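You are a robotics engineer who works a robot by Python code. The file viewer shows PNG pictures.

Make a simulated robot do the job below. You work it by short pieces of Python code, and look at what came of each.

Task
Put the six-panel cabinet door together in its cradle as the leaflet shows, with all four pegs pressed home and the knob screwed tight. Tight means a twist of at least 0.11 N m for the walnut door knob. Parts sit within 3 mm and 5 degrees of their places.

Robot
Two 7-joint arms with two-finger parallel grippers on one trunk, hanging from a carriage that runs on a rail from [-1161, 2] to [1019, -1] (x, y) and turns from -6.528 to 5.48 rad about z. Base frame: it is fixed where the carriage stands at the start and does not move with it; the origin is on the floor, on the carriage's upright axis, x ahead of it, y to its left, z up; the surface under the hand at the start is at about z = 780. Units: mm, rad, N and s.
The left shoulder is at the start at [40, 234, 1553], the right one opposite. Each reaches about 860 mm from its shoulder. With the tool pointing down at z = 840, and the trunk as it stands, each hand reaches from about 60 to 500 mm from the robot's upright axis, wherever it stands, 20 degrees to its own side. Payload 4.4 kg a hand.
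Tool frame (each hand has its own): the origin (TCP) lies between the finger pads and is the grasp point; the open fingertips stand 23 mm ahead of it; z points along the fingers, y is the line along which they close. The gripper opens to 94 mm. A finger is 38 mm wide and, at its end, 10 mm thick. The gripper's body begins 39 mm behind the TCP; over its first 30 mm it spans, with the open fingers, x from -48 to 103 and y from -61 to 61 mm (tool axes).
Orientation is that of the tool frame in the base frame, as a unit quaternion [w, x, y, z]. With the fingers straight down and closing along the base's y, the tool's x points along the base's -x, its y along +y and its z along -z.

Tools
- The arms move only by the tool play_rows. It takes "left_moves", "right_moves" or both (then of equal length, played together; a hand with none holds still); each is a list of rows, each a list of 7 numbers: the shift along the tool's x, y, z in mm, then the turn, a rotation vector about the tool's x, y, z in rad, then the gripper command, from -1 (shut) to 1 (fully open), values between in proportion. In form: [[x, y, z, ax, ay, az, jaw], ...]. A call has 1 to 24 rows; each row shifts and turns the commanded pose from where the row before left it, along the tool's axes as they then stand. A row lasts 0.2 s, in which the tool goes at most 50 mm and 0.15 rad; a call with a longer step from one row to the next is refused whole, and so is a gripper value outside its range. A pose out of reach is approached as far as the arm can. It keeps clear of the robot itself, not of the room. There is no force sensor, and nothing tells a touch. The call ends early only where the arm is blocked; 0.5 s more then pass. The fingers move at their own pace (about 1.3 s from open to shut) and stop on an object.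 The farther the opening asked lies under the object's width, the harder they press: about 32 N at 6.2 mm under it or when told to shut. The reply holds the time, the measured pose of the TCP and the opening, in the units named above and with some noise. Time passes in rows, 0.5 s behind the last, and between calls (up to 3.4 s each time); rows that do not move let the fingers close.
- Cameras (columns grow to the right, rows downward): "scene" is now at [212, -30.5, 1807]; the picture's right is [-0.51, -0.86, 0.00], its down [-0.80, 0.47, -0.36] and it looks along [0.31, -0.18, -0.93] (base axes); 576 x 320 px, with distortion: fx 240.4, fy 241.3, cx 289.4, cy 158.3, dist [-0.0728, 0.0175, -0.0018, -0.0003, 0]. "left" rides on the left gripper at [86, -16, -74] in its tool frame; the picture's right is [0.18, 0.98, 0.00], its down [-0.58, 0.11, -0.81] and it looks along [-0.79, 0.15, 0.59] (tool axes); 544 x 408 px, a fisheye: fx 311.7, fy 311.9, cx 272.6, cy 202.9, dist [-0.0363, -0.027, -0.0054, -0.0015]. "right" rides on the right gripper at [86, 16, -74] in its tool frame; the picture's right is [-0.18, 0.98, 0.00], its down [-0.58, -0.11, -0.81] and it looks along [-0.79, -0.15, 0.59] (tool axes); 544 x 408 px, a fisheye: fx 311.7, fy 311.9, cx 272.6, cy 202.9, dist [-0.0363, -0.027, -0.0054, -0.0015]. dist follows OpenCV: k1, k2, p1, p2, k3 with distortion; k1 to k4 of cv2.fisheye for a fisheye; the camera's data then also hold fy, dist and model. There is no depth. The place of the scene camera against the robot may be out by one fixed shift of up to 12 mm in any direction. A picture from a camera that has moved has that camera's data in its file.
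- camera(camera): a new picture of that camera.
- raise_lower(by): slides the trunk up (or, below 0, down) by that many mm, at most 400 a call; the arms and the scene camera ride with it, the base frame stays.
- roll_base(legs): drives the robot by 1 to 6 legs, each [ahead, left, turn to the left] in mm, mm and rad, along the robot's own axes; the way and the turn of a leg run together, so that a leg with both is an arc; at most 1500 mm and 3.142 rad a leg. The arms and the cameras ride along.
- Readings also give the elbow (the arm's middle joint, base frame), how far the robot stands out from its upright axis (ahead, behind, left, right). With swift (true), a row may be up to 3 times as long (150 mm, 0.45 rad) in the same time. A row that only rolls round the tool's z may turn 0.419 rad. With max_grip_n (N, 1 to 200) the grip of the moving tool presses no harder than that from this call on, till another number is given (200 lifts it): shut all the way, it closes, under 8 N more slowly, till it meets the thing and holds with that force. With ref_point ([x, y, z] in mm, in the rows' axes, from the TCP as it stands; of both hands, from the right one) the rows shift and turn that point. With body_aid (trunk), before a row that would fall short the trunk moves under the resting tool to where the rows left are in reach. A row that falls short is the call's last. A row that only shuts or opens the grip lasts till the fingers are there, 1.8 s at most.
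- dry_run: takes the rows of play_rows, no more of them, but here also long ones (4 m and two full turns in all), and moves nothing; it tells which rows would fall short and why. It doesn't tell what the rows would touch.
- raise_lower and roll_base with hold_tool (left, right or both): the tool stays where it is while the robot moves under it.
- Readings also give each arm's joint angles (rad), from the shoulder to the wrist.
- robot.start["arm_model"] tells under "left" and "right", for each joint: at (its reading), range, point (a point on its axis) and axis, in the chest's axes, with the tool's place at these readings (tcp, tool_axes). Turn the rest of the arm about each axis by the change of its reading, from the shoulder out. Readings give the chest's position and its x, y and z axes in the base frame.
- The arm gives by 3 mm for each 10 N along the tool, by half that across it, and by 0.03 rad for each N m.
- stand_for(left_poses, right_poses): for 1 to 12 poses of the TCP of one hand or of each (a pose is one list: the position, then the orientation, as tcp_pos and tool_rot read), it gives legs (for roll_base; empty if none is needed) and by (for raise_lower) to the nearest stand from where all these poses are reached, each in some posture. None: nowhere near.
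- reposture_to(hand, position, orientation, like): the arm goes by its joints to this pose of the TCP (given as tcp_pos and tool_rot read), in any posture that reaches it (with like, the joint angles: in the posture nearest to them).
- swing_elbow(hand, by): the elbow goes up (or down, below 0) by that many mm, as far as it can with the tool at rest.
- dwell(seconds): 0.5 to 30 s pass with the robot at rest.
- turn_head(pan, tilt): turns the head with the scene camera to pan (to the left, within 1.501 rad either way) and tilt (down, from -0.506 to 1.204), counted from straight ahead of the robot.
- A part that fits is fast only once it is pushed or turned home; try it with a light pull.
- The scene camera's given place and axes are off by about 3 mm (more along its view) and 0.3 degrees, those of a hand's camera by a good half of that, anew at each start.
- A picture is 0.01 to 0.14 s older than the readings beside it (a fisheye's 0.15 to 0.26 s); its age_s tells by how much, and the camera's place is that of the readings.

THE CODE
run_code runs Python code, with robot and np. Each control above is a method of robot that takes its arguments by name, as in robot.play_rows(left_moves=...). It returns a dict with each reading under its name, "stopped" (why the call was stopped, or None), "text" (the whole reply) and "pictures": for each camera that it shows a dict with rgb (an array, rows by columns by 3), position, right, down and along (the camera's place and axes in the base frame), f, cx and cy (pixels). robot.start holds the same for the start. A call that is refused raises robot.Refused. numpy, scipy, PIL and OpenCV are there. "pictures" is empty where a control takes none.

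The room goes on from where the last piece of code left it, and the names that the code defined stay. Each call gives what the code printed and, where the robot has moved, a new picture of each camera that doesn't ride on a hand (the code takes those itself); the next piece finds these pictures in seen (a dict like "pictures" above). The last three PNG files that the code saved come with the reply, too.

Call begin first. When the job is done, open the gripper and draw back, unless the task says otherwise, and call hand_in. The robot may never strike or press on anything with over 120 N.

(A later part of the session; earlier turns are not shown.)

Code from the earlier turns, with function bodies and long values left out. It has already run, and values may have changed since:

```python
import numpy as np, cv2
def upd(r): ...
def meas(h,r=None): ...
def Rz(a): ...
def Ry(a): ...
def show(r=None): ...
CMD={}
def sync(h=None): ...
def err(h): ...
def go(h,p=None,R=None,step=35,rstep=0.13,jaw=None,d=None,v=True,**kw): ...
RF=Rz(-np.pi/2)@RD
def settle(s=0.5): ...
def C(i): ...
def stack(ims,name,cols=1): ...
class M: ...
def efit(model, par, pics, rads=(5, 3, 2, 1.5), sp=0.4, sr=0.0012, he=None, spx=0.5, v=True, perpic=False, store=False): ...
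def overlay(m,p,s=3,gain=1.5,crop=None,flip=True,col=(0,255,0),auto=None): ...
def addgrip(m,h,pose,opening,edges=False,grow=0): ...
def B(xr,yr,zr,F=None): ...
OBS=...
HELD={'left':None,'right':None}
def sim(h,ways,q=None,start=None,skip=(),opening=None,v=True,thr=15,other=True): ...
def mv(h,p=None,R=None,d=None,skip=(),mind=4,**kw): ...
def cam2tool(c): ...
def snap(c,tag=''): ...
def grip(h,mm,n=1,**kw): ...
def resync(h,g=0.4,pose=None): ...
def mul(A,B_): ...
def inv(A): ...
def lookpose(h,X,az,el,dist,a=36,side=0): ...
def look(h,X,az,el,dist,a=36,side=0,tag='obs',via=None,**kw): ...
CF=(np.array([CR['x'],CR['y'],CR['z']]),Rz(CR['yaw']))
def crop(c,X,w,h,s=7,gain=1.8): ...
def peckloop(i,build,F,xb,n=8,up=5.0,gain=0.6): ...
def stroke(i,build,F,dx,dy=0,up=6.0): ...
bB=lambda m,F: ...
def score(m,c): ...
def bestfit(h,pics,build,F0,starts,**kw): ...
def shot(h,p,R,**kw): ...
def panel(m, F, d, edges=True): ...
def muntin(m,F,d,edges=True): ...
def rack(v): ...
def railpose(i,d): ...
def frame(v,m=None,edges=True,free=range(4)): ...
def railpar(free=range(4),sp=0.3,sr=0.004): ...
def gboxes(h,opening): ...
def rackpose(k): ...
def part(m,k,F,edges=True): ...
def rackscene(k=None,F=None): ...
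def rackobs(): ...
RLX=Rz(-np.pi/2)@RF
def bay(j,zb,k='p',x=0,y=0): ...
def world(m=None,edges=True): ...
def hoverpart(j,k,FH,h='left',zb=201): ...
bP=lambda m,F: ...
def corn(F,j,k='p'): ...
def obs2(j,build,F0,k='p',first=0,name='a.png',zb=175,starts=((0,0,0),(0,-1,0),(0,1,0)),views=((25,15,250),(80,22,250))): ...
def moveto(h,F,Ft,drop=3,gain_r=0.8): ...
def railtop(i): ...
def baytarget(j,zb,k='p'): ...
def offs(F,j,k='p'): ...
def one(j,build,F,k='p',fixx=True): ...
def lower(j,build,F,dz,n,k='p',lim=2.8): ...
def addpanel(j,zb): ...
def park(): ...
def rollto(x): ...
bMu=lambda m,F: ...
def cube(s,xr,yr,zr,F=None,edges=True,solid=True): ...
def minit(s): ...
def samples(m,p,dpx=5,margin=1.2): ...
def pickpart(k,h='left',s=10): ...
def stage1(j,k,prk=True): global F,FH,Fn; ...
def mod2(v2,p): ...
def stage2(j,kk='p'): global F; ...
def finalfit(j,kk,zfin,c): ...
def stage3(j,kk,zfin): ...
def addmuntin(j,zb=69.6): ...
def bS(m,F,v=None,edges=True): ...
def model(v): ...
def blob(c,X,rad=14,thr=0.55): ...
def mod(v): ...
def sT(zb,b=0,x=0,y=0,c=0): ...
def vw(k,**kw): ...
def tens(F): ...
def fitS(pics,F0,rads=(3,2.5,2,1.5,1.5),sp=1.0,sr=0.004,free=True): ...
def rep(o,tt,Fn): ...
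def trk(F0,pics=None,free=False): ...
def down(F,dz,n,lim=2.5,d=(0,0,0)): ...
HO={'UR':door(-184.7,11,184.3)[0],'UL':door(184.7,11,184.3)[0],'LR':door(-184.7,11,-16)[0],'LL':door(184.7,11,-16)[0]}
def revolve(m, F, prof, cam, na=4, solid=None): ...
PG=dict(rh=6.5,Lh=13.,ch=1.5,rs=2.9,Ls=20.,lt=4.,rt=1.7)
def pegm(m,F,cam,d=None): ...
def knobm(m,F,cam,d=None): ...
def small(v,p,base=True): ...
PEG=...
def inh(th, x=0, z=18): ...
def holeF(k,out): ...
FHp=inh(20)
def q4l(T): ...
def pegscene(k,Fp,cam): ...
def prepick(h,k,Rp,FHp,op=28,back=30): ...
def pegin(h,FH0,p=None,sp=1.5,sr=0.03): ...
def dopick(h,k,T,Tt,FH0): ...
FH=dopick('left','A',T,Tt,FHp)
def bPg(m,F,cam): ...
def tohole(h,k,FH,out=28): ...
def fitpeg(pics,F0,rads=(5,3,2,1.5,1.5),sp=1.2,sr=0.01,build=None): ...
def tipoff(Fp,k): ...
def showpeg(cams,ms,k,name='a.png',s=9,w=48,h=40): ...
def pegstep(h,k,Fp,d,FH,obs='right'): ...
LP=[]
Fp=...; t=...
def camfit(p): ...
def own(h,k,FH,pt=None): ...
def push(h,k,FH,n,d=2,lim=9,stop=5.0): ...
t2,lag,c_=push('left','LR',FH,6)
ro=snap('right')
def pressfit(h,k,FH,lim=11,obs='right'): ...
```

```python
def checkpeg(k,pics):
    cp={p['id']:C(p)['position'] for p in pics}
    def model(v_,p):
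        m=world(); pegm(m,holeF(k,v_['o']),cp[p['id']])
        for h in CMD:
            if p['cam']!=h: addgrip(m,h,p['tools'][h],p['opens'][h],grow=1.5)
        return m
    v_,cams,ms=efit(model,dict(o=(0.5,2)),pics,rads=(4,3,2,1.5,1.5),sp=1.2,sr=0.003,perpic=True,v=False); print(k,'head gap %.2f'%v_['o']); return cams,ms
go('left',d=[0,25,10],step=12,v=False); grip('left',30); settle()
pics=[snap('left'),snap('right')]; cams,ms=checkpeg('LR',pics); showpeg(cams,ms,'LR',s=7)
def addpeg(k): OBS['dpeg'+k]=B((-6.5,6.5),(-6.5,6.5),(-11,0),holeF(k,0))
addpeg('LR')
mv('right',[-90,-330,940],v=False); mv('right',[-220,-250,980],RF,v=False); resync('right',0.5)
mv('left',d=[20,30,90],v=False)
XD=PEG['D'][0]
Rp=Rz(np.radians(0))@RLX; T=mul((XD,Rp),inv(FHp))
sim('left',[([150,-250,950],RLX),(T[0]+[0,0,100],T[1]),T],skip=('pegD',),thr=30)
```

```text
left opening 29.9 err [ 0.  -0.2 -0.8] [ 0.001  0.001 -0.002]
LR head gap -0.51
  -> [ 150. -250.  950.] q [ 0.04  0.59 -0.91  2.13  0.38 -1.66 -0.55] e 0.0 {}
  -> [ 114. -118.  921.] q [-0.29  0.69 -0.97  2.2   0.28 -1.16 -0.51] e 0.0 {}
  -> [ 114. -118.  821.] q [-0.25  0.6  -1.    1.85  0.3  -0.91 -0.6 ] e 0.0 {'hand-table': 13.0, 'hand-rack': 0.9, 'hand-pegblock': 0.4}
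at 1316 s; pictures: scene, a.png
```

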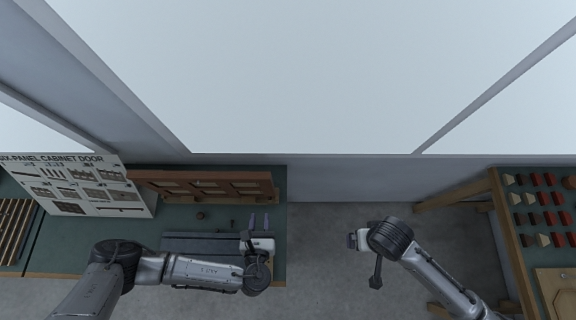

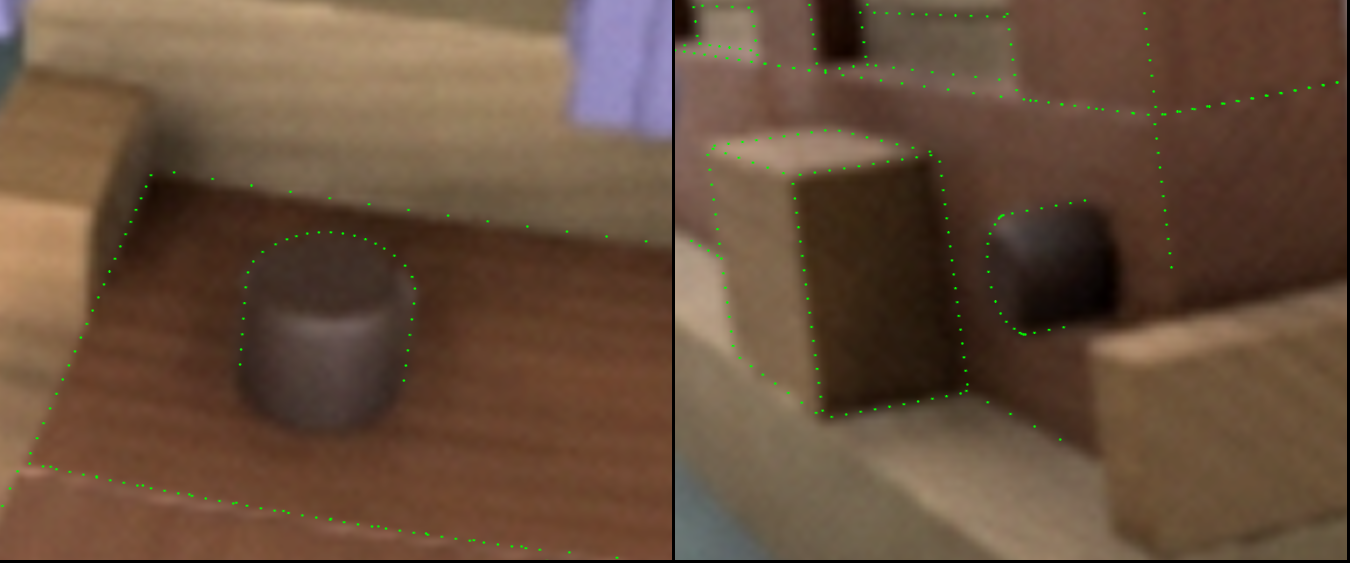

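```python
mv('left',[170,-250,980],RLX,v=False); resync('left',0.5)
Rp=Rz(np.radians(45))@RLX; T=mul((XD,Rp),inv(FHp))
d1=shot('left',XD+[30,0,110],Rz(np.radians(0))@Ry(np.radians(20))@RLX); d2=shot('left',T[0]+[0,0,60],T[1])
Fp=PEG['D']; cp={p['id']:C(p)['position'] for p in (d1,d2)}
v,cams,ms=efit(lambda v,p:pegm(M(),(Fp[0]+[v['x'],v['y'],v['z']],Fp[1]),cp[p['id']]),dict(x=(0,3),y=(0,3),z=(0,1)),[d1,d2],rads=(12,8,5,3,2,1.5),sp=0.5,sr=0.001,perpic=True)
for m in ms: m.cube((62,98),(-292,-122),(780,800)); m.cube((126,462),(-285,-130),(780,795))
stack([overlay(m,c_,5,1.5,auto=(XD,90,70)) for m,c_ in zip(ms,cams)],'a.png',2)
```

```text
x=-7.31(0.54)  y=-1.23(0.43)  z=-0.77(0.53)
   pic (507, 51, 0.22) dp [ 0.04  0.53 -0.03] [ 0.3 -0.  -0.3]
   pic (508, 52, 0.18) dp [ 0.16 -0.49  0.22] [-0.4 -0.   0.2]
at 1323 s; pictures: scene, a.png
```

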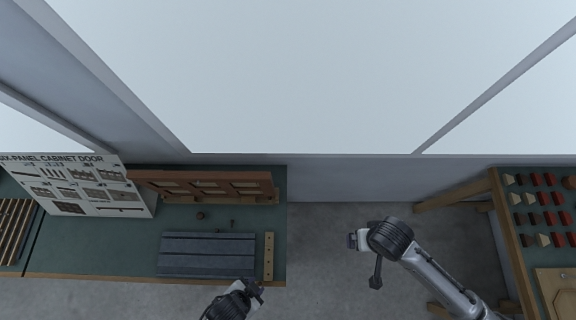

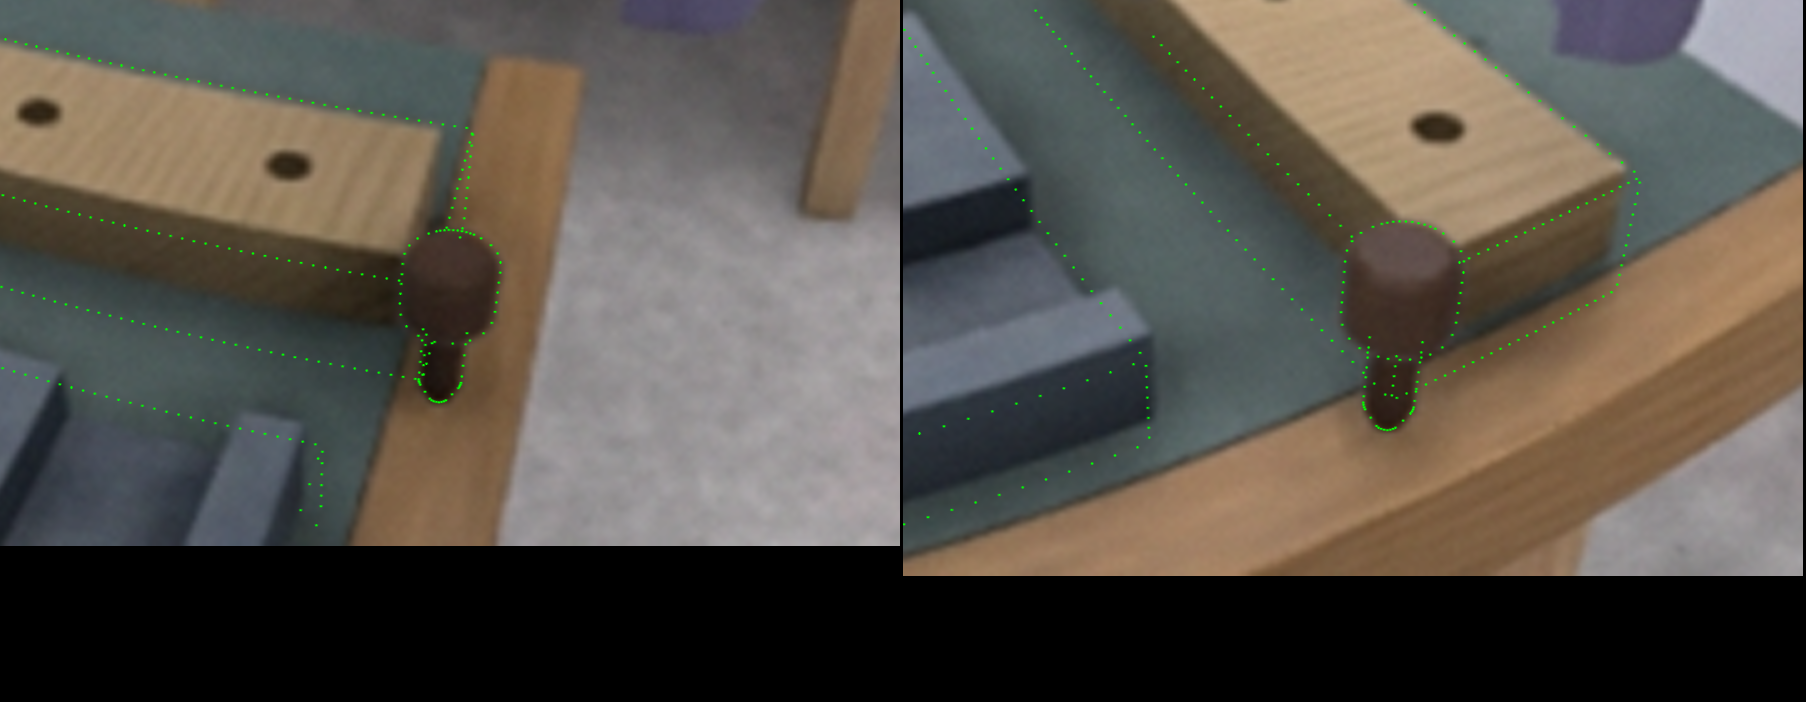

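```python
PEG['D']=(Fp[0]+[v['x'],v['y'],v['z']],Fp[1]); OBS['pegD']=B((-6.5,6.5),(-6.5,6.5),(-11,18),PEG['D'])
def mdl(v,p):
    m=pegm(M(),PEG['D'],cp[p['id']]); m.cube((v['x0'],v['x1']),(-292,v['y1']),(780.5,v['zt'])); m.cube((v['rx'],462),(v['ry']-v['rw'],v['ry']),(780.5,v['rz'])); return m
v,cams,ms=efit(mdl,dict(x0=(57,3),x1=(90,3),y1=(-128,3),zt=(798,3),rx=(124,3),ry=(-132,3),rw=(8,2),rz=(798,3)),[d1,d2],rads=(8,5,3,2,1.5),sp=0.5,sr=0.001,perpic=True)
stack([overlay(m,c_,4,1.5,auto=(XD,110,70)) for m,c_ in zip(ms,cams)],'a.png',2)
```

```text
x0=58.67(0.30)  x1=88.80(0.21)  y1=-127.42(0.17)  zt=796.37(0.24)  rx=123.72(0.21)  ry=-132.68(0.16)  rw=8.27(0.19)  rz=796.12(0.24)
   pic (507, 179, 0.11) dp [ 0.03  0.55 -0.01] [-0.   0.1 -0.6]
   pic (508, 157, 0.11) dp [ 0.17 -0.5   0.21] [-0.4  0.   0.4]
at 1323 s; pictures: a.png
```

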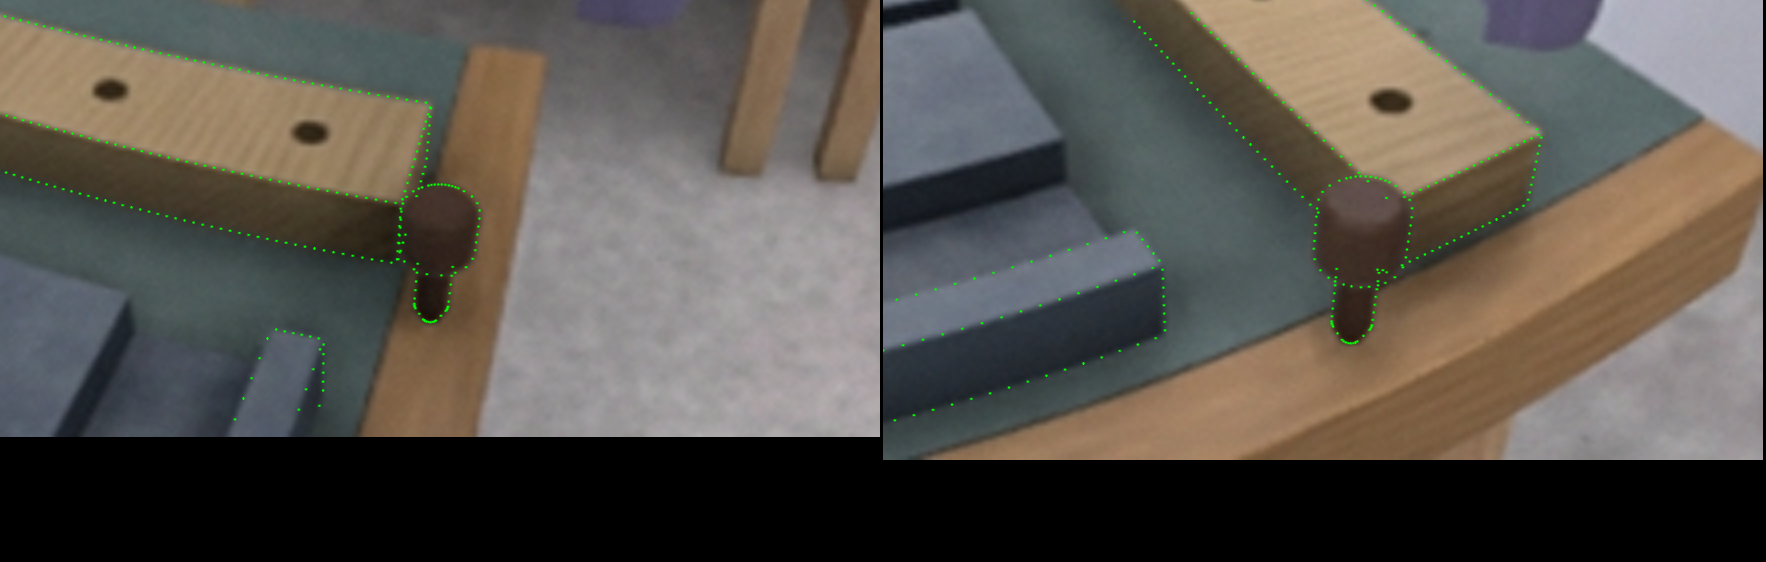

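```python
OBS['pegblock']=B((58.5,89),(-292,-127.4),(780,796.5)); OBS['rack']=B((123.7,470),(-285,-132.6),(780,796.3))
for ang in (60,75,90):
    Rp=Rz(np.radians(ang))@RLX; T=mul((PEG['D'][0],Rp),inv(FHp)); print(ang); sim('left',[(T[0]+[0,0,50],T[1]),T],skip=('pegD',),opening=25,thr=20)
Rp=Rz(np.radians(75))@RLX
T,Tt=prepick('left','D',Rp,FHp,op=25)
FH=dopick('left','D',T,Tt,FHp)
```

```text
60
  -> [ 104. -114.  870.] q [-0.68  0.31 -0.6   2.02 -0.23 -0.97  0.19] e 0.0 {}
  -> [ 104. -114.  820.] q [-0.63  0.28 -0.6   1.84 -0.24 -0.84  0.21] e 0.0 {'hand-table': 12.3, 'hand-rack': 4.7, 'hand-pegblock': 7.2}
75
  -> [ 102. -113.  870.] q [-0.75  0.18 -0.51  2.01 -0.36 -0.95  0.35] e 0.0 {}
  -> [ 102. -113.  820.] q [-0.69  0.16 -0.5   1.83 -0.36 -0.83  0.39] e 0.0 {'hand-table': 12.3, 'hand-rack': 5.2, 'hand-pegblock': 6.1}
90
  -> [ 101. -113.  870.] q [-0.8   0.04 -0.44  1.99 -0.48 -0.94  0.51] e 0.0 {}
  -> [ 101. -113.  820.] q [-0.74  0.02 -0.41  1.81 -0.49 -0.82  0.56] e 0.0 {'hand-table': 12.3, 'hand-rack': 6.4, 'hand-pegblock': 4.6}
left opening 25.1 err [ 0.1  0.4 -0.1] [ 0.001 -0.004  0.003]
x=0.06(0.28)  y=-0.58(0.39)
   pic (509, 405, 0.24) dp [ 1.12 -1.47  0.14] [-1.5  0.2 -1.2]
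support (0.9264705882352942, 68) true tool - cmd [ 0.2  -0.53 -0.01] [ 0.0005 -0.0054 -0.0001]
left at [ 102.3 -113.9  820.4] err [ 0.4  1.  -1.2] [-0.006  0.003 -0.001]
in hand [ 1.77 -0.08 22.22] axis [ 0.343 -0.     0.94 ] tip [ 7.89 -0.08 39.  ] support [ 0.93 76.  ]
left opening 16.8 err [ 0.4  1.  -0.9] [-0.006  0.003 -0.001]
left opening 11.3 err [ 0.4  1.  -0.9] [-0.006  0.003 -0.001]
in hand [ 1.83 -0.08 21.96] axis [ 0.35  -0.008  0.937] tip [ 8.09 -0.21 38.68] support [ 0.93 30.  ]
in hand [ 1.77 -0.04 21.97] axis [ 0.346 -0.007  0.938] tip [ 7.95 -0.16 38.72] support [ 0.93 30.  ]
at 1334 s; pictures: scene, pick.png, a.png
```

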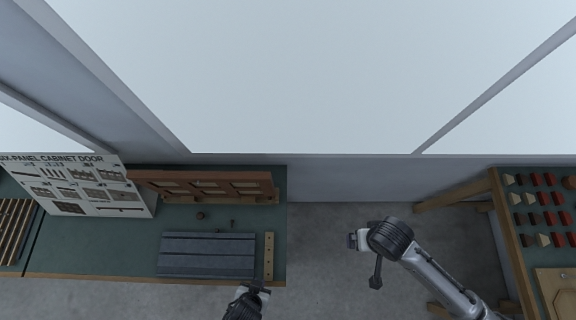

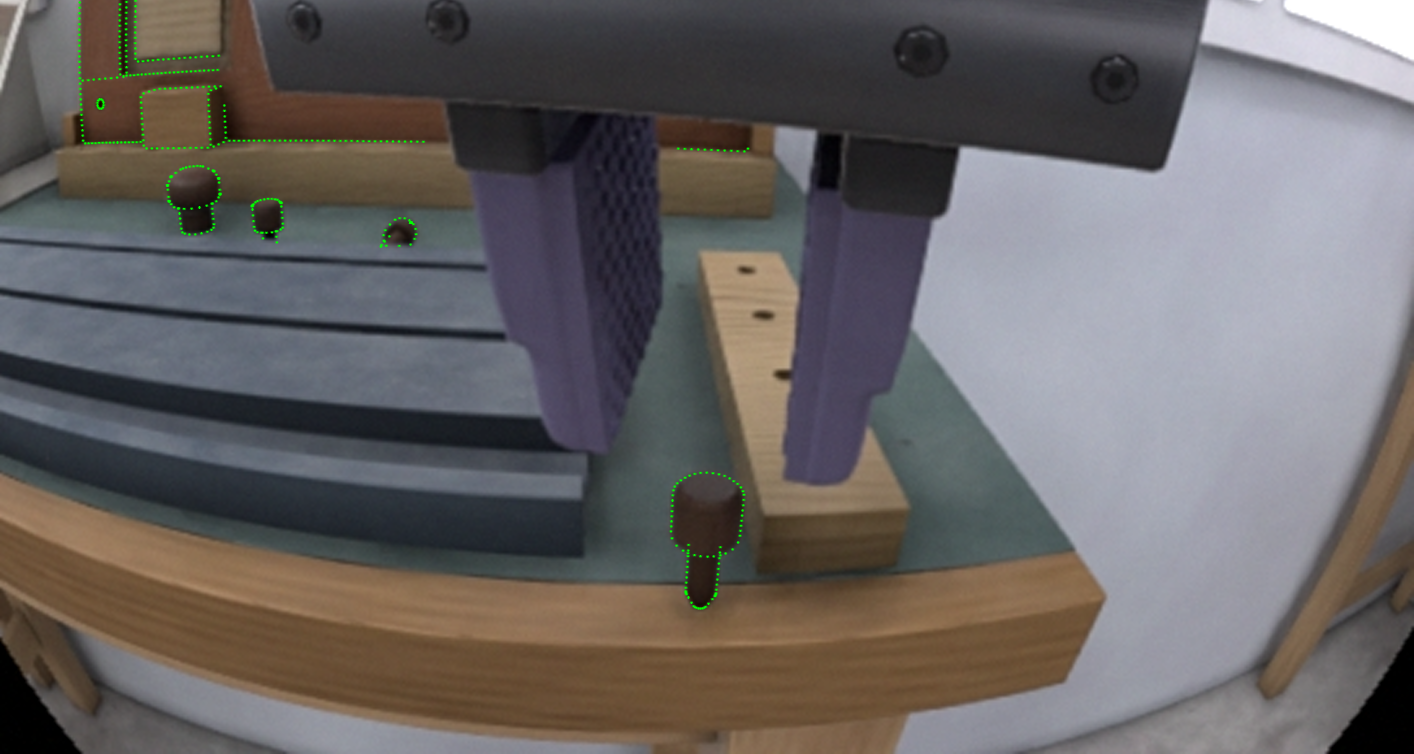

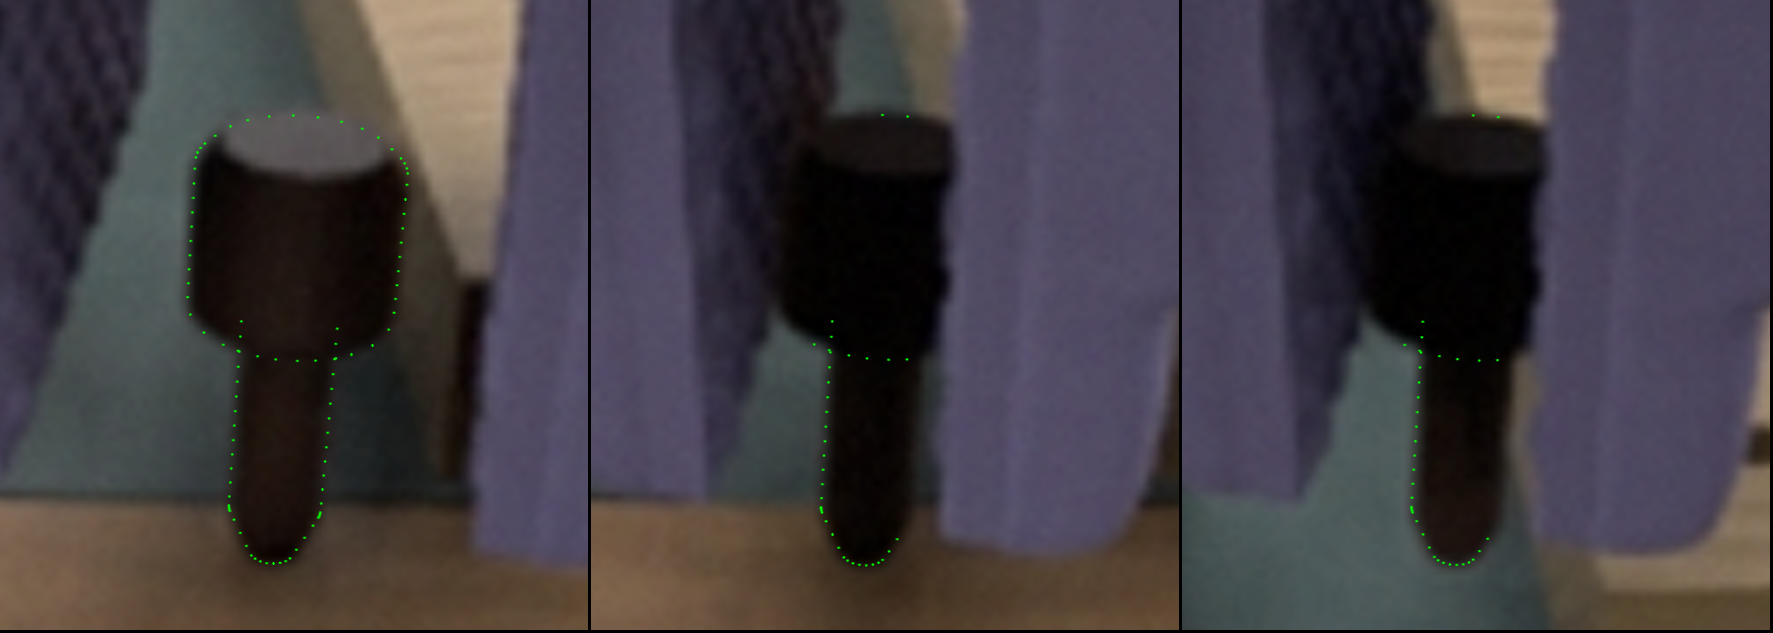

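```python
mv('left',d=[0,0,100],v=False); mv('left',[150,-250,970],RLX,v=False); resync('left',0.5)
rollto(365)
tohole('left','LL',FH)
for az,el,d in ((72,14,225),(65,20,225),(60,15,240)):
    p,R=lookpose('right',HO['LL']+[0,10,0],az,el,d); print(np.round(p),np.round(R[:,2],2)); sim('right',[(p+[-40,30,60],R),(p,R)],thr=30)
```

```text
base [367.7, -1.0, -1.568] stopped None
left cmd [ 442.7 -357.9  840.4] err [-1.   1.2  0.6] [-0.001 -0.001 -0.   ] open 11.3
[ 346. -367.  885.] [ 0.63 -0.11 -0.77]
  -> [ 306. -337.  945.] q [ 0.25  0.62 -1.04  1.88  0.85 -0.84 -0.52] e 0.0 {'hand-rail1': 7.2, 'hand-dp0_-6': 20.4, 'hand-dp1_-6': 17.6, 'hand-dm1': 9.2, 'hand-dm0': 15.8, 'hand-dp0_90': 16.5, 'hand-dp1_90': 14.1, 'hand-tstile': 24.5, 'arm-tstile': 27.7, 'hand-stud': 20.9}
  -> [ 346. -367.  885.] q [ 0.31  0.45 -1.08  1.59  0.9  -0.75 -0.65] e 0.0 {'hand-blockL': 12.5, 'hand-stile': 4.0, 'hand-rail1': -10.9, 'arm-rail1': 20.5, 'arm-rail2': 3.8, 'arm-ten2': 14.7, 'hand-dp0_-6': -4.9, 'hand-dp1_-6': -4.9, 'hand-dm1': -6.2, 'arm-dm1': 23.5, 'hand-dm0': 1.0, 'hand-dp0_90': 5.2, 'hand-dp1_90': -1.0, 'arm-dp1_90': 3.1, 'arm-dp2_90': 27.1, 'hand-tstile': 20.1, 'arm-tstile': -2.0, 'hand-stud': 20.0, 'arm-stud': -5.5, 'other': 14.3}
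[ 356. -358.  895.] [ 0.54 -0.16 -0.83]
  -> [ 316. -328.  955.] q [ 0.22  0.57 -1.02  1.96  0.63 -1.   -0.27] e 0.0 {'hand-rail1': 16.1, 'hand-dp1_-6': 28.6, 'hand-dm1': 21.0, 'hand-dm0': 20.0, 'hand-dp0_90': 23.0, 'hand-dp1_90': 24.0, 'hand-tstile': 25.8}
  -> [ 356. -358.  895.] q [ 0.27  0.41 -1.06  1.67  0.64 -0.89 -0.36] e 0.0 {'hand-blockL': 22.4, 'hand-stile': 14.3, 'hand-rail1': -6.8, 'arm-rail1': 21.6, 'hand-dp0_-6': -4.9, 'hand-dp1_-6': 6.5, 'hand-dm1': 3.1, 'hand-dm0': -3.4, 'hand-dp0_90': -0.8, 'hand-dp1_90': 10.1, 'arm-dp1_90': 20.8, 'hand-tstile': 25.3, 'arm-tstile': 14.6, 'arm-stud': 4.5, 'other': 3.8}
[ 343. -341.  890.] [ 0.58 -0.23 -0.78]
  -> [ 303. -311.  950.] q [ 0.14  0.63 -1.01  2.    0.56 -0.85 -0.18] e 0.0 {}
  -> [ 343. -341.  890.] q [ 0.2   0.47 -1.06  1.72  0.58 -0.74 -0.26] e 0.0 {'hand-blockL': 24.4, 'hand-stile': 16.1, 'hand-rail1': 3.5, 'hand-dp0_-6': 8.1, 'hand-dp1_-6': 19.9, 'hand-dm1': 16.6, 'hand-dm0': 16.3, 'hand-dp0_90': 26.8, 'hand-dp1_90': 20.7, 'other': 8.1}
at 1348 s; pictures: scene
```

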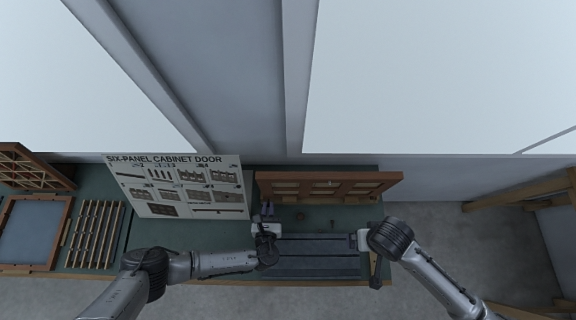

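```python
ro=look('right',HO['LL']+[0,10,0],56,18,310,mind=14)
lo=snap('left')
Fp,cams,ms=fitpeg([lo,ro],mul(CMD['left'],FH)); tipoff(Fp,'LL'); tipoff(mul(cam2tool(cams[0]),FH),'LL')
showpeg(cams,ms,'LL')
```

```text
tip x 0.15 z 1.14 out 8.92 | axis x -0.002 z 0.002
  tip x 0.51 z 2.20 out 9.61 | axis x -0.001 z -0.001
at 1351 s; pictures: scene, a.png
```

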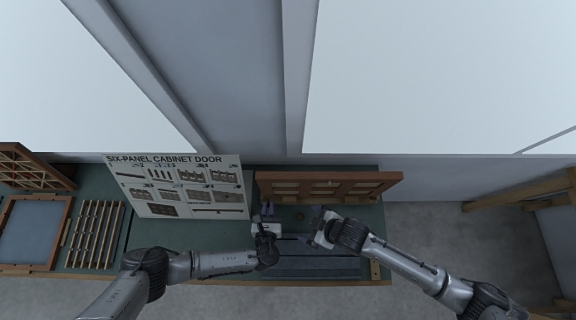

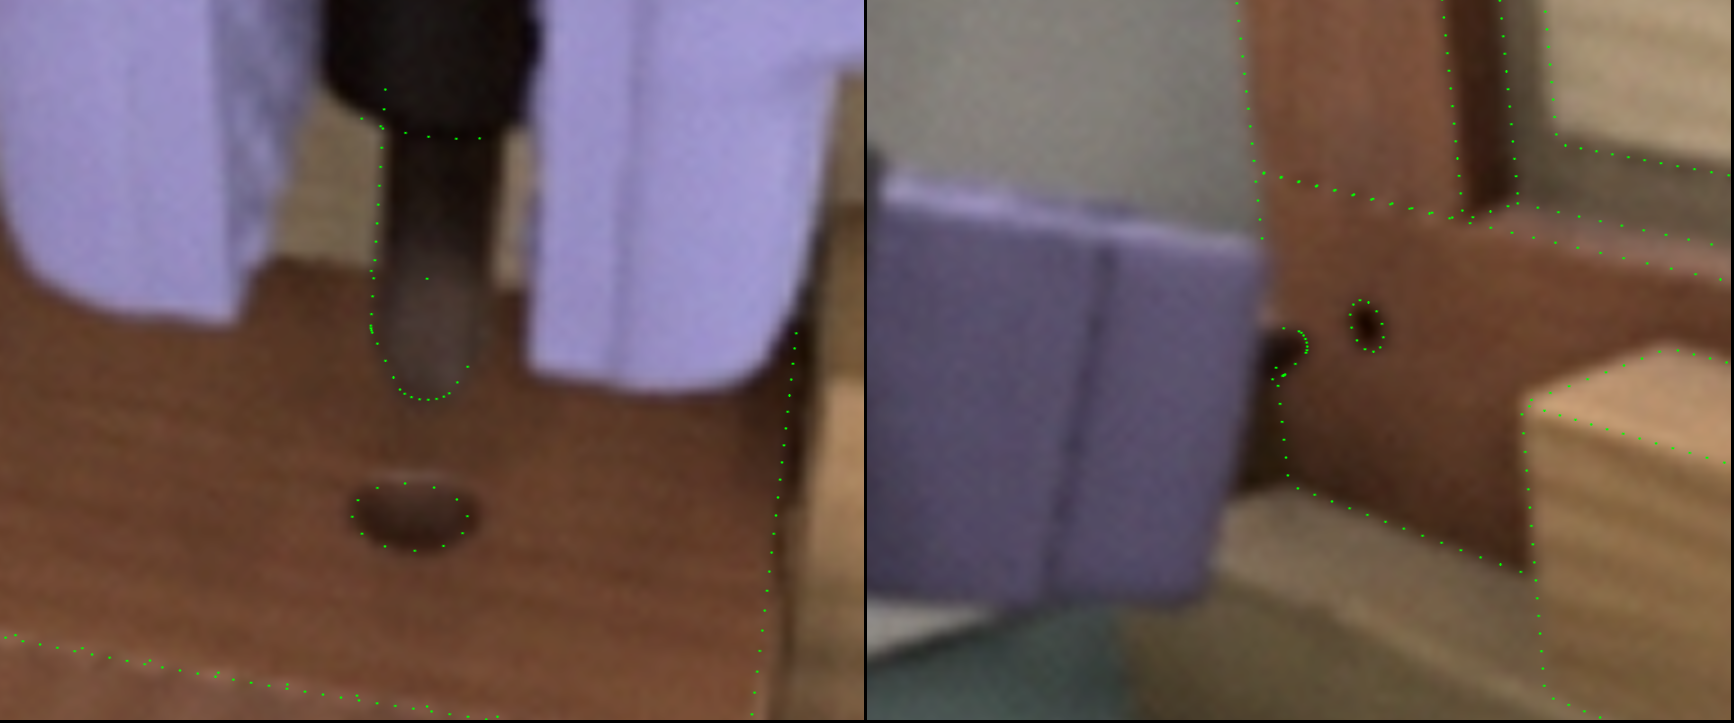

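```python
Fp,t,t2=pegstep('left','LL',Fp,[-0.2,-6.5,-1.3],FH)
showpeg(*LP,'LL','b.png')
c=[0,-2.2,0]
if abs(t2[2]-0.8)>0.6: c[2]=-(t2[2]-0.8)*0.7
if abs(t2[0])>0.6: c[0]=-t2[0]*0.7
go('left',d=c,step=2.5,v=False); own('left','LL',FH)
t2,lag,c_=push('left','LL',FH,12,lim=7,stop=7.2)
ro=snap('right'); stack([crop(c_,HO['LL']+[0,10,0],48,40,9,2.2),crop(ro,HO['LL']+[0,10,0],48,40,9,1.8)],'a.png',2)
```

```text
tip x 2.00 z -0.62 out -0.97 | axis x -0.004 z 0.001
      own cam: head out 19.49 (tip 1.63) x -0.45 z -0.79 | cmd y -364.4 err [ 0.7 -0.2  0.2] [-0.002  0.001 -0.   ]
head out 19.62 (tip 1.76) x 0.38 z 0.74 | cmd y -366.6 lag [0.6 0.3 1. ] err [-0.   0.7  0.1] [-0.003  0.001 -0.001]
head out 16.87 (tip -0.99) x -0.22 z 0.37 | cmd y -368.6 lag [ 0.1 -0.4  0.6] err [0.7 0.  0.9] [-0.002  0.001 -0.   ]
head out 14.71 (tip -3.15) x -0.39 z 0.05 | cmd y -370.6 lag [-0.1 -0.6  0.3] err [-0.6  0.6  0.2] [-0.002  0.001 -0.   ]
head out 14.03 (tip -3.83) x 0.13 z 0.68 | cmd y -372.6 lag [0.4 0.7 0.9] err [ 0.8 -0.2  0.6] [-0.001  0.     0.001]
head out 12.39 (tip -5.47) x 0.34 z 1.46 | cmd y -374.6 lag [0.6 1.1 1.7] err [-0.5  2.5 -0.2] [-0.003  0.001 -0.001]
head out 11.62 (tip -6.24) x -0.13 z 0.76 | cmd y -376.6 lag [0.2 2.3 1. ] err [1.  2.8 0.6] [-0.002 -0.    -0.002]
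head out 9.56 (tip -8.30) x 0.05 z 0.79 | cmd y -378.6 lag [0.3 2.3 1. ] err [0.4 2.2 0.5] [-0.002 -0.    -0.002]
head out 8.06 (tip -9.80) x 0.10 z 0.73 | cmd y -380.6 lag [0.3 2.8 0.9] err [-0.5  1.6 -0.3] [-0.002 -0.    -0.002]
head out 6.03 (tip -11.83) x -0.37 z -0.14 | cmd y -382.6 lag [-0.2  2.7  0. ] err [-0.5  3.3 -0.3] [-0.002 -0.    -0.002]
at 1357 s; pictures: scene, b.png, a.png
```

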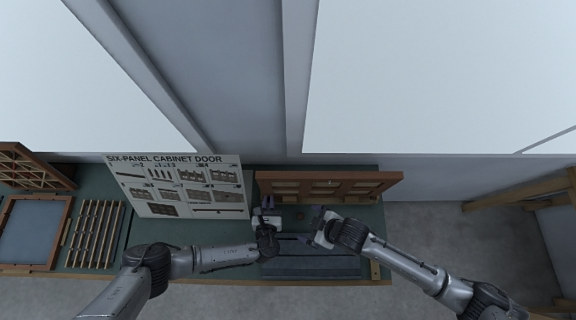

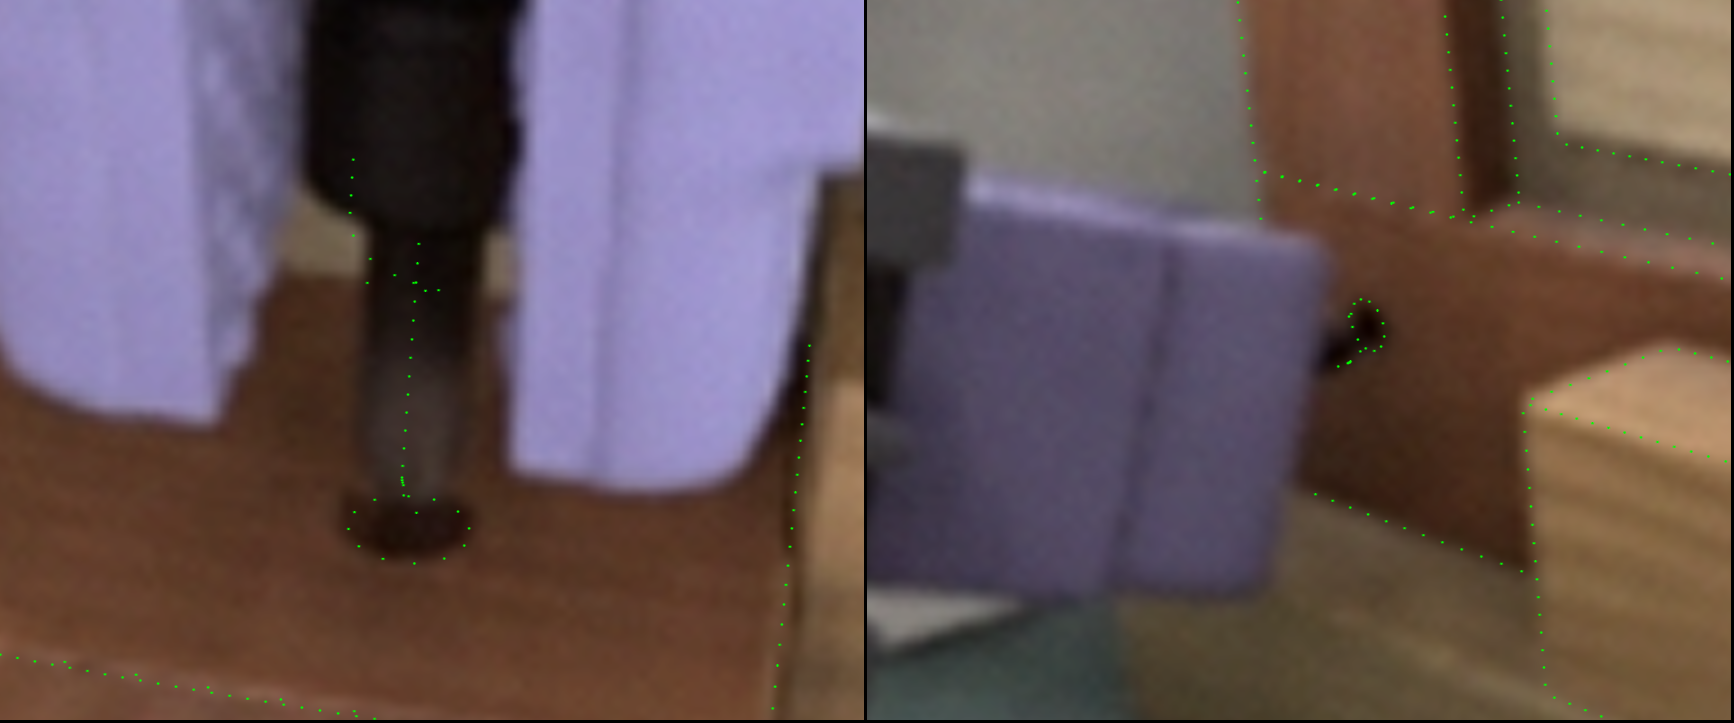

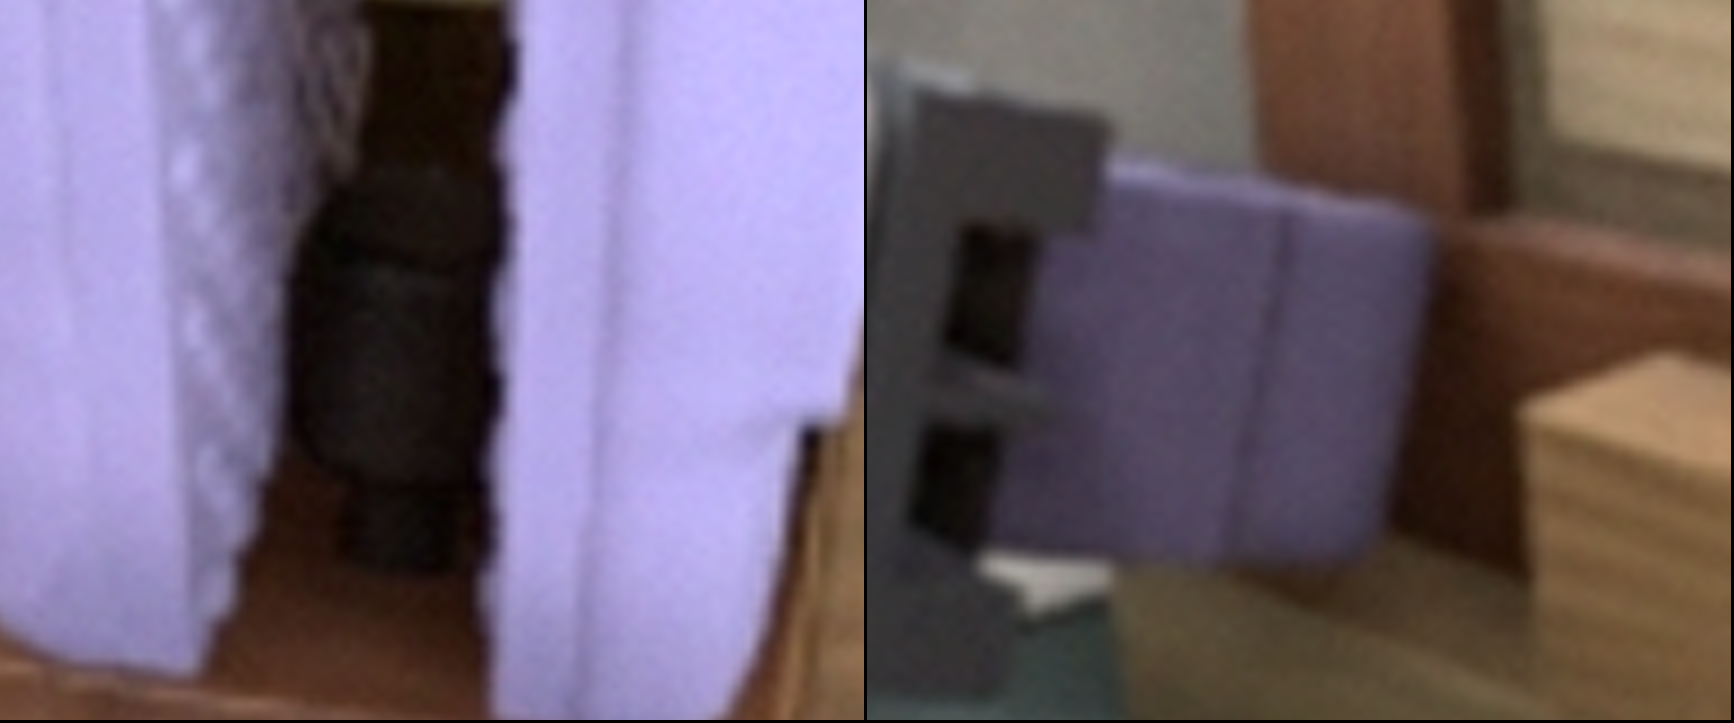

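```python
def pressfit(h,k,FH,lim=10.5,obs='right',op=16.5):
    t2,lag,c_=own(h,k,FH); go(h,d=[0,max(0,lag[1]-0.5),0],step=3,v=False); settle(); grip(h,op); settle(); HELD[h]=None
    go(h,d=[0,18,0],step=5,v=False); settle(); a1=snap(h); b1=snap(obs) if obs else a1
    grip(h,0); settle(); ax=FH[1][:,2]; s=(23-FH[0][2])/ax[2]
    FHv=(FH[0]+ax*(s+PG['Lh']+(PG['rh']-PG['ch'])*abs(ax[0])/ax[2]-2.0),FH[1]); t2,lag,c_=own(h,k,FHv)
    for i in range(16):
        go(h,d=CF[1]@np.array([0,-2.,0.]),step=2.5,v=False); t2,lag,c_=own(h,k,FHv)
        if lag[1]>lim and (t2[1]<1.0 or lag[1]>lim+3): break
    b2=snap(obs) if obs else a1
    go(h,d=[0,lag[1]+14,0],step=4,v=False); go(h,d=[0,22,10],step=12,v=False); grip(h,30); settle()
    pics=[snap(h)]+([snap(obs)] if obs else []); cams,ms=checkpeg(k,pics); X=HO[k]+[0,10,0]
    stack([crop(a1,X,48,40,6,2.2),crop(b2,X,48,40,6,1.8)]+[overlay(m,c,6,1.8,auto=(X,48,40)) for m,c in zip(ms,cams)],'a.png',2)
pressfit('left','LL',FH)
```

```text
head out 6.07 (tip -11.79) x -0.36 z -0.16 | cmd y -382.6 lag [-0.2  2.8  0. ] err [-0.5  3.3 -0.3] [-0.002 -0.    -0.002]
left opening 16.5 err [0.6 1.5 0.2] [-0.004 -0.001 -0.   ]
left opening 0.0 err [ 0.8  1.  -0.1] [-0.003  0.001 -0.001]
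head out 10.83 (tip -7.03) x -0.12 z -0.34 | cmd y -362.3 lag [ 0.2 -1.  -0.3] err [ 0.8  1.  -0.1] [-0.002 -0.    -0.002]
head out 10.34 (tip -7.52) x 0.43 z 0.48 | cmd y -364.3 lag [0.8 0.5 0.7] err [ 1.5 -0.4 -0.5] [-0.002 -0.    -0.002]
head out 8.54 (tip -9.32) x 0.53 z 0.60 | cmd y -366.3 lag [0.9 0.7 0.8] err [0.9 1.3 0.9] [-0.004  0.002 -0.002]
head out 6.81 (tip -11.05) x -0.13 z -0.36 | cmd y -368.3 lag [ 0.2  1.  -0.1] err [ 0.5  1.7 -0.5] [-0.002  0.001 -0.   ]
head out 6.72 (tip -11.14) x -0.75 z -0.53 | cmd y -370.3 lag [-0.4  2.9 -0.3] err [ 0.2  3.6 -0.9] [-0.001  0.001 -0.003]
head out 6.05 (tip -11.81) x -0.32 z -0.56 | cmd y -372.3 lag [ 0.1  4.2 -0.3] err [ 0.5  5.9 -2.2] [-0.001  0.001 -0.003]
head out 5.63 (tip -12.24) x -0.99 z -1.42 | cmd y -374.3 lag [-0.6  5.8 -1.2] err [ 0.   7.4 -2.5] [-0.001  0.001 -0.003]
head out 5.01 (tip -12.85) x -1.01 z -1.67 | cmd y -376.3 lag [-0.6  7.2 -1.4] err [-0.5  8.2 -1.5] [-0.001  0.001 -0.003]
head out 3.45 (tip -14.41) x -0.87 z -1.11 | cmd y -378.3 lag [-0.4  7.6 -0.8] err [0.6 6.9 0.3] [ 0.001  0.001 -0.001]
head out 1.42 (tip -16.44) x -0.64 z -0.90 | cmd y -380.3 lag [-0.3  7.6 -0.7] err [-0.1  9.5 -0.8] [ 0.001  0.001 -0.005]
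head out 0.81 (tip -17.05) x -0.54 z -1.44 | cmd y -382.3 lag [-0.2  9.  -1.2] err [-0.2 11.3 -0.7] [ 0.001  0.001 -0.005]
head out -0.04 (tip -17.90) x -0.71 z -0.95 | cmd y -384.3 lag [-0.3 10.1 -0.7] err [-0.2 13.1 -0.6] [-0.001  0.001 -0.003]
head out -0.21 (tip -18.07) x -0.79 z -1.05 | cmd y -386.3 lag [-0.3 12.  -0.8] err [-0.2 15.  -0.7] [-0.001  0.001 -0.003]
left opening 30.0 err [0.2 0.1 0. ] [-0.003  0.001 -0.001]
LL head gap -0.97
at 1373 s; pictures: scene, a.png
```

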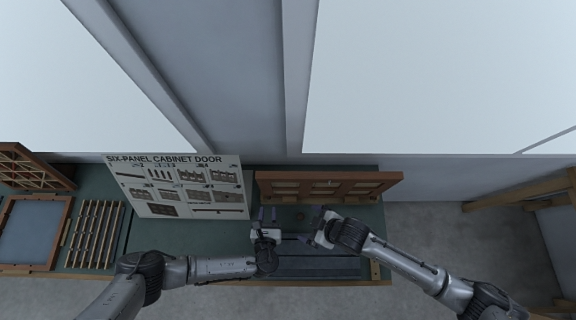

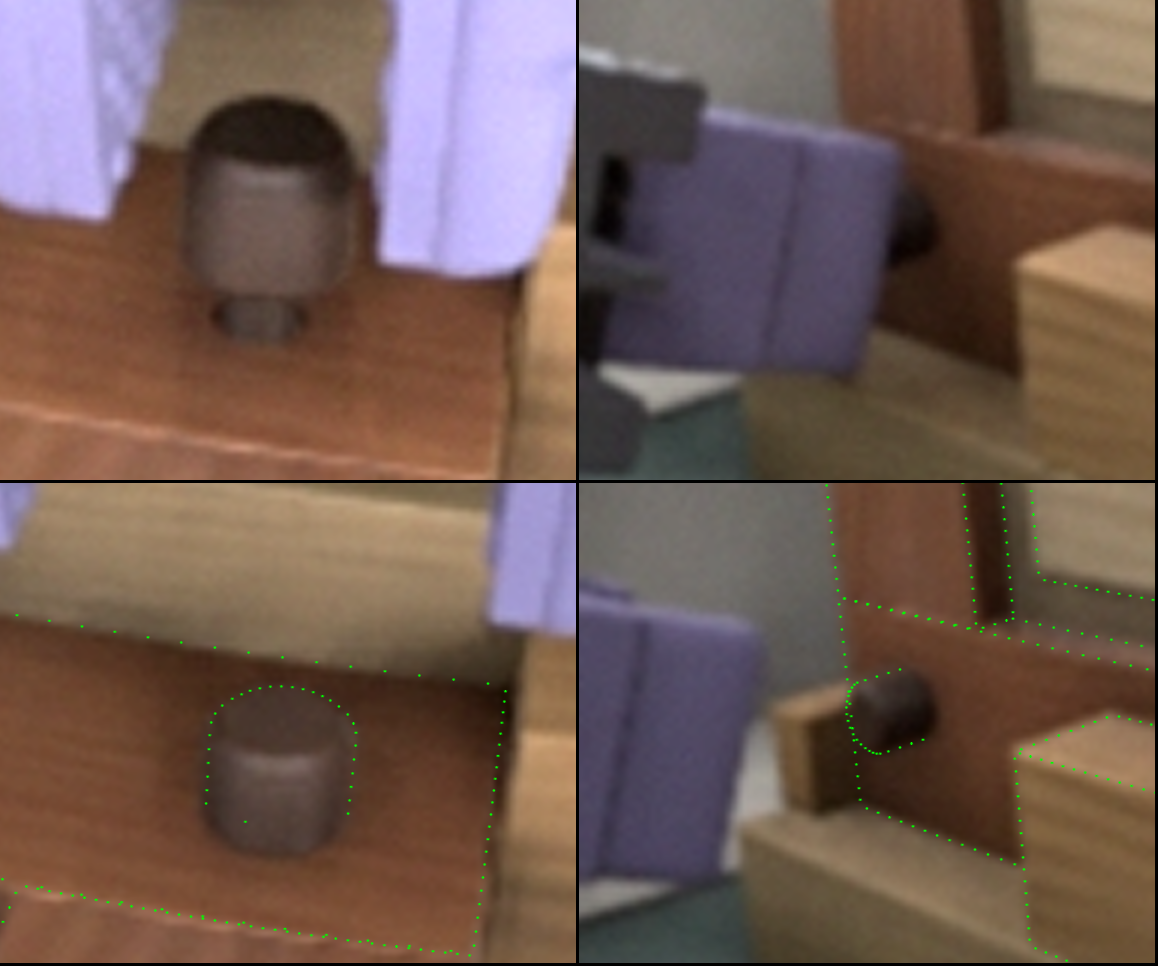

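```python
addpeg('LL')
mv('right',d=[-40,30,60],v=False); mv('right',[150,-250,980],RF,v=False); resync('right',0.5)
mv('left',d=[20,30,90],v=False); mv('left',[500,-260,980],RLX,v=False); resync('left',0.5)
upd(robot.raise_lower(by=120)); sync()
rollto(140); show()
FH0=inh(0,0,19)
T,Tt=prepick('left','B',RLX,FH0,op=25)
```

```text
base [140.2, -4.6, -1.564] stopped None
left [275.7, -260.4, 1099.0] [-0.002, 1.0, 0.002, 0.001] open 30.0 q [-0.033, 0.442, -0.744, 2.19, 0.309, -1.847, -0.686] elb [518.1, -51.0, 1200.7]
right [-73.1, -252.6, 1099.1] [0.001, 0.706, 0.708, -0.002] open 93.7 q [-0.133, 0.677, -0.62, 2.262, 0.443, -1.698, 0.857] elb [-314.8, -27.8, 1247.3]
base [140.2, -4.6, -1.564] chest [143.0, -0.3, 1552.1] out [316.0, 94.0, 454.0, 536.0] t 1384.7 stopped None
left opening 24.9 err [-0.3 -0.2 -0. ] [ 0.002 -0.001  0.002]
x=0.14(0.14)  y=-0.16(0.12)
   pic (546, 288, 0.3) dp [ 0.52 -0.43 -0.28] [1.5 1.9 2.2]
support (0.9464285714285714, 56) true tool - cmd [-0.33 -0.74  0.71] [-0.0042  0.0005 -0.0044]
at 1389 s; pictures: scene, pick.png
```

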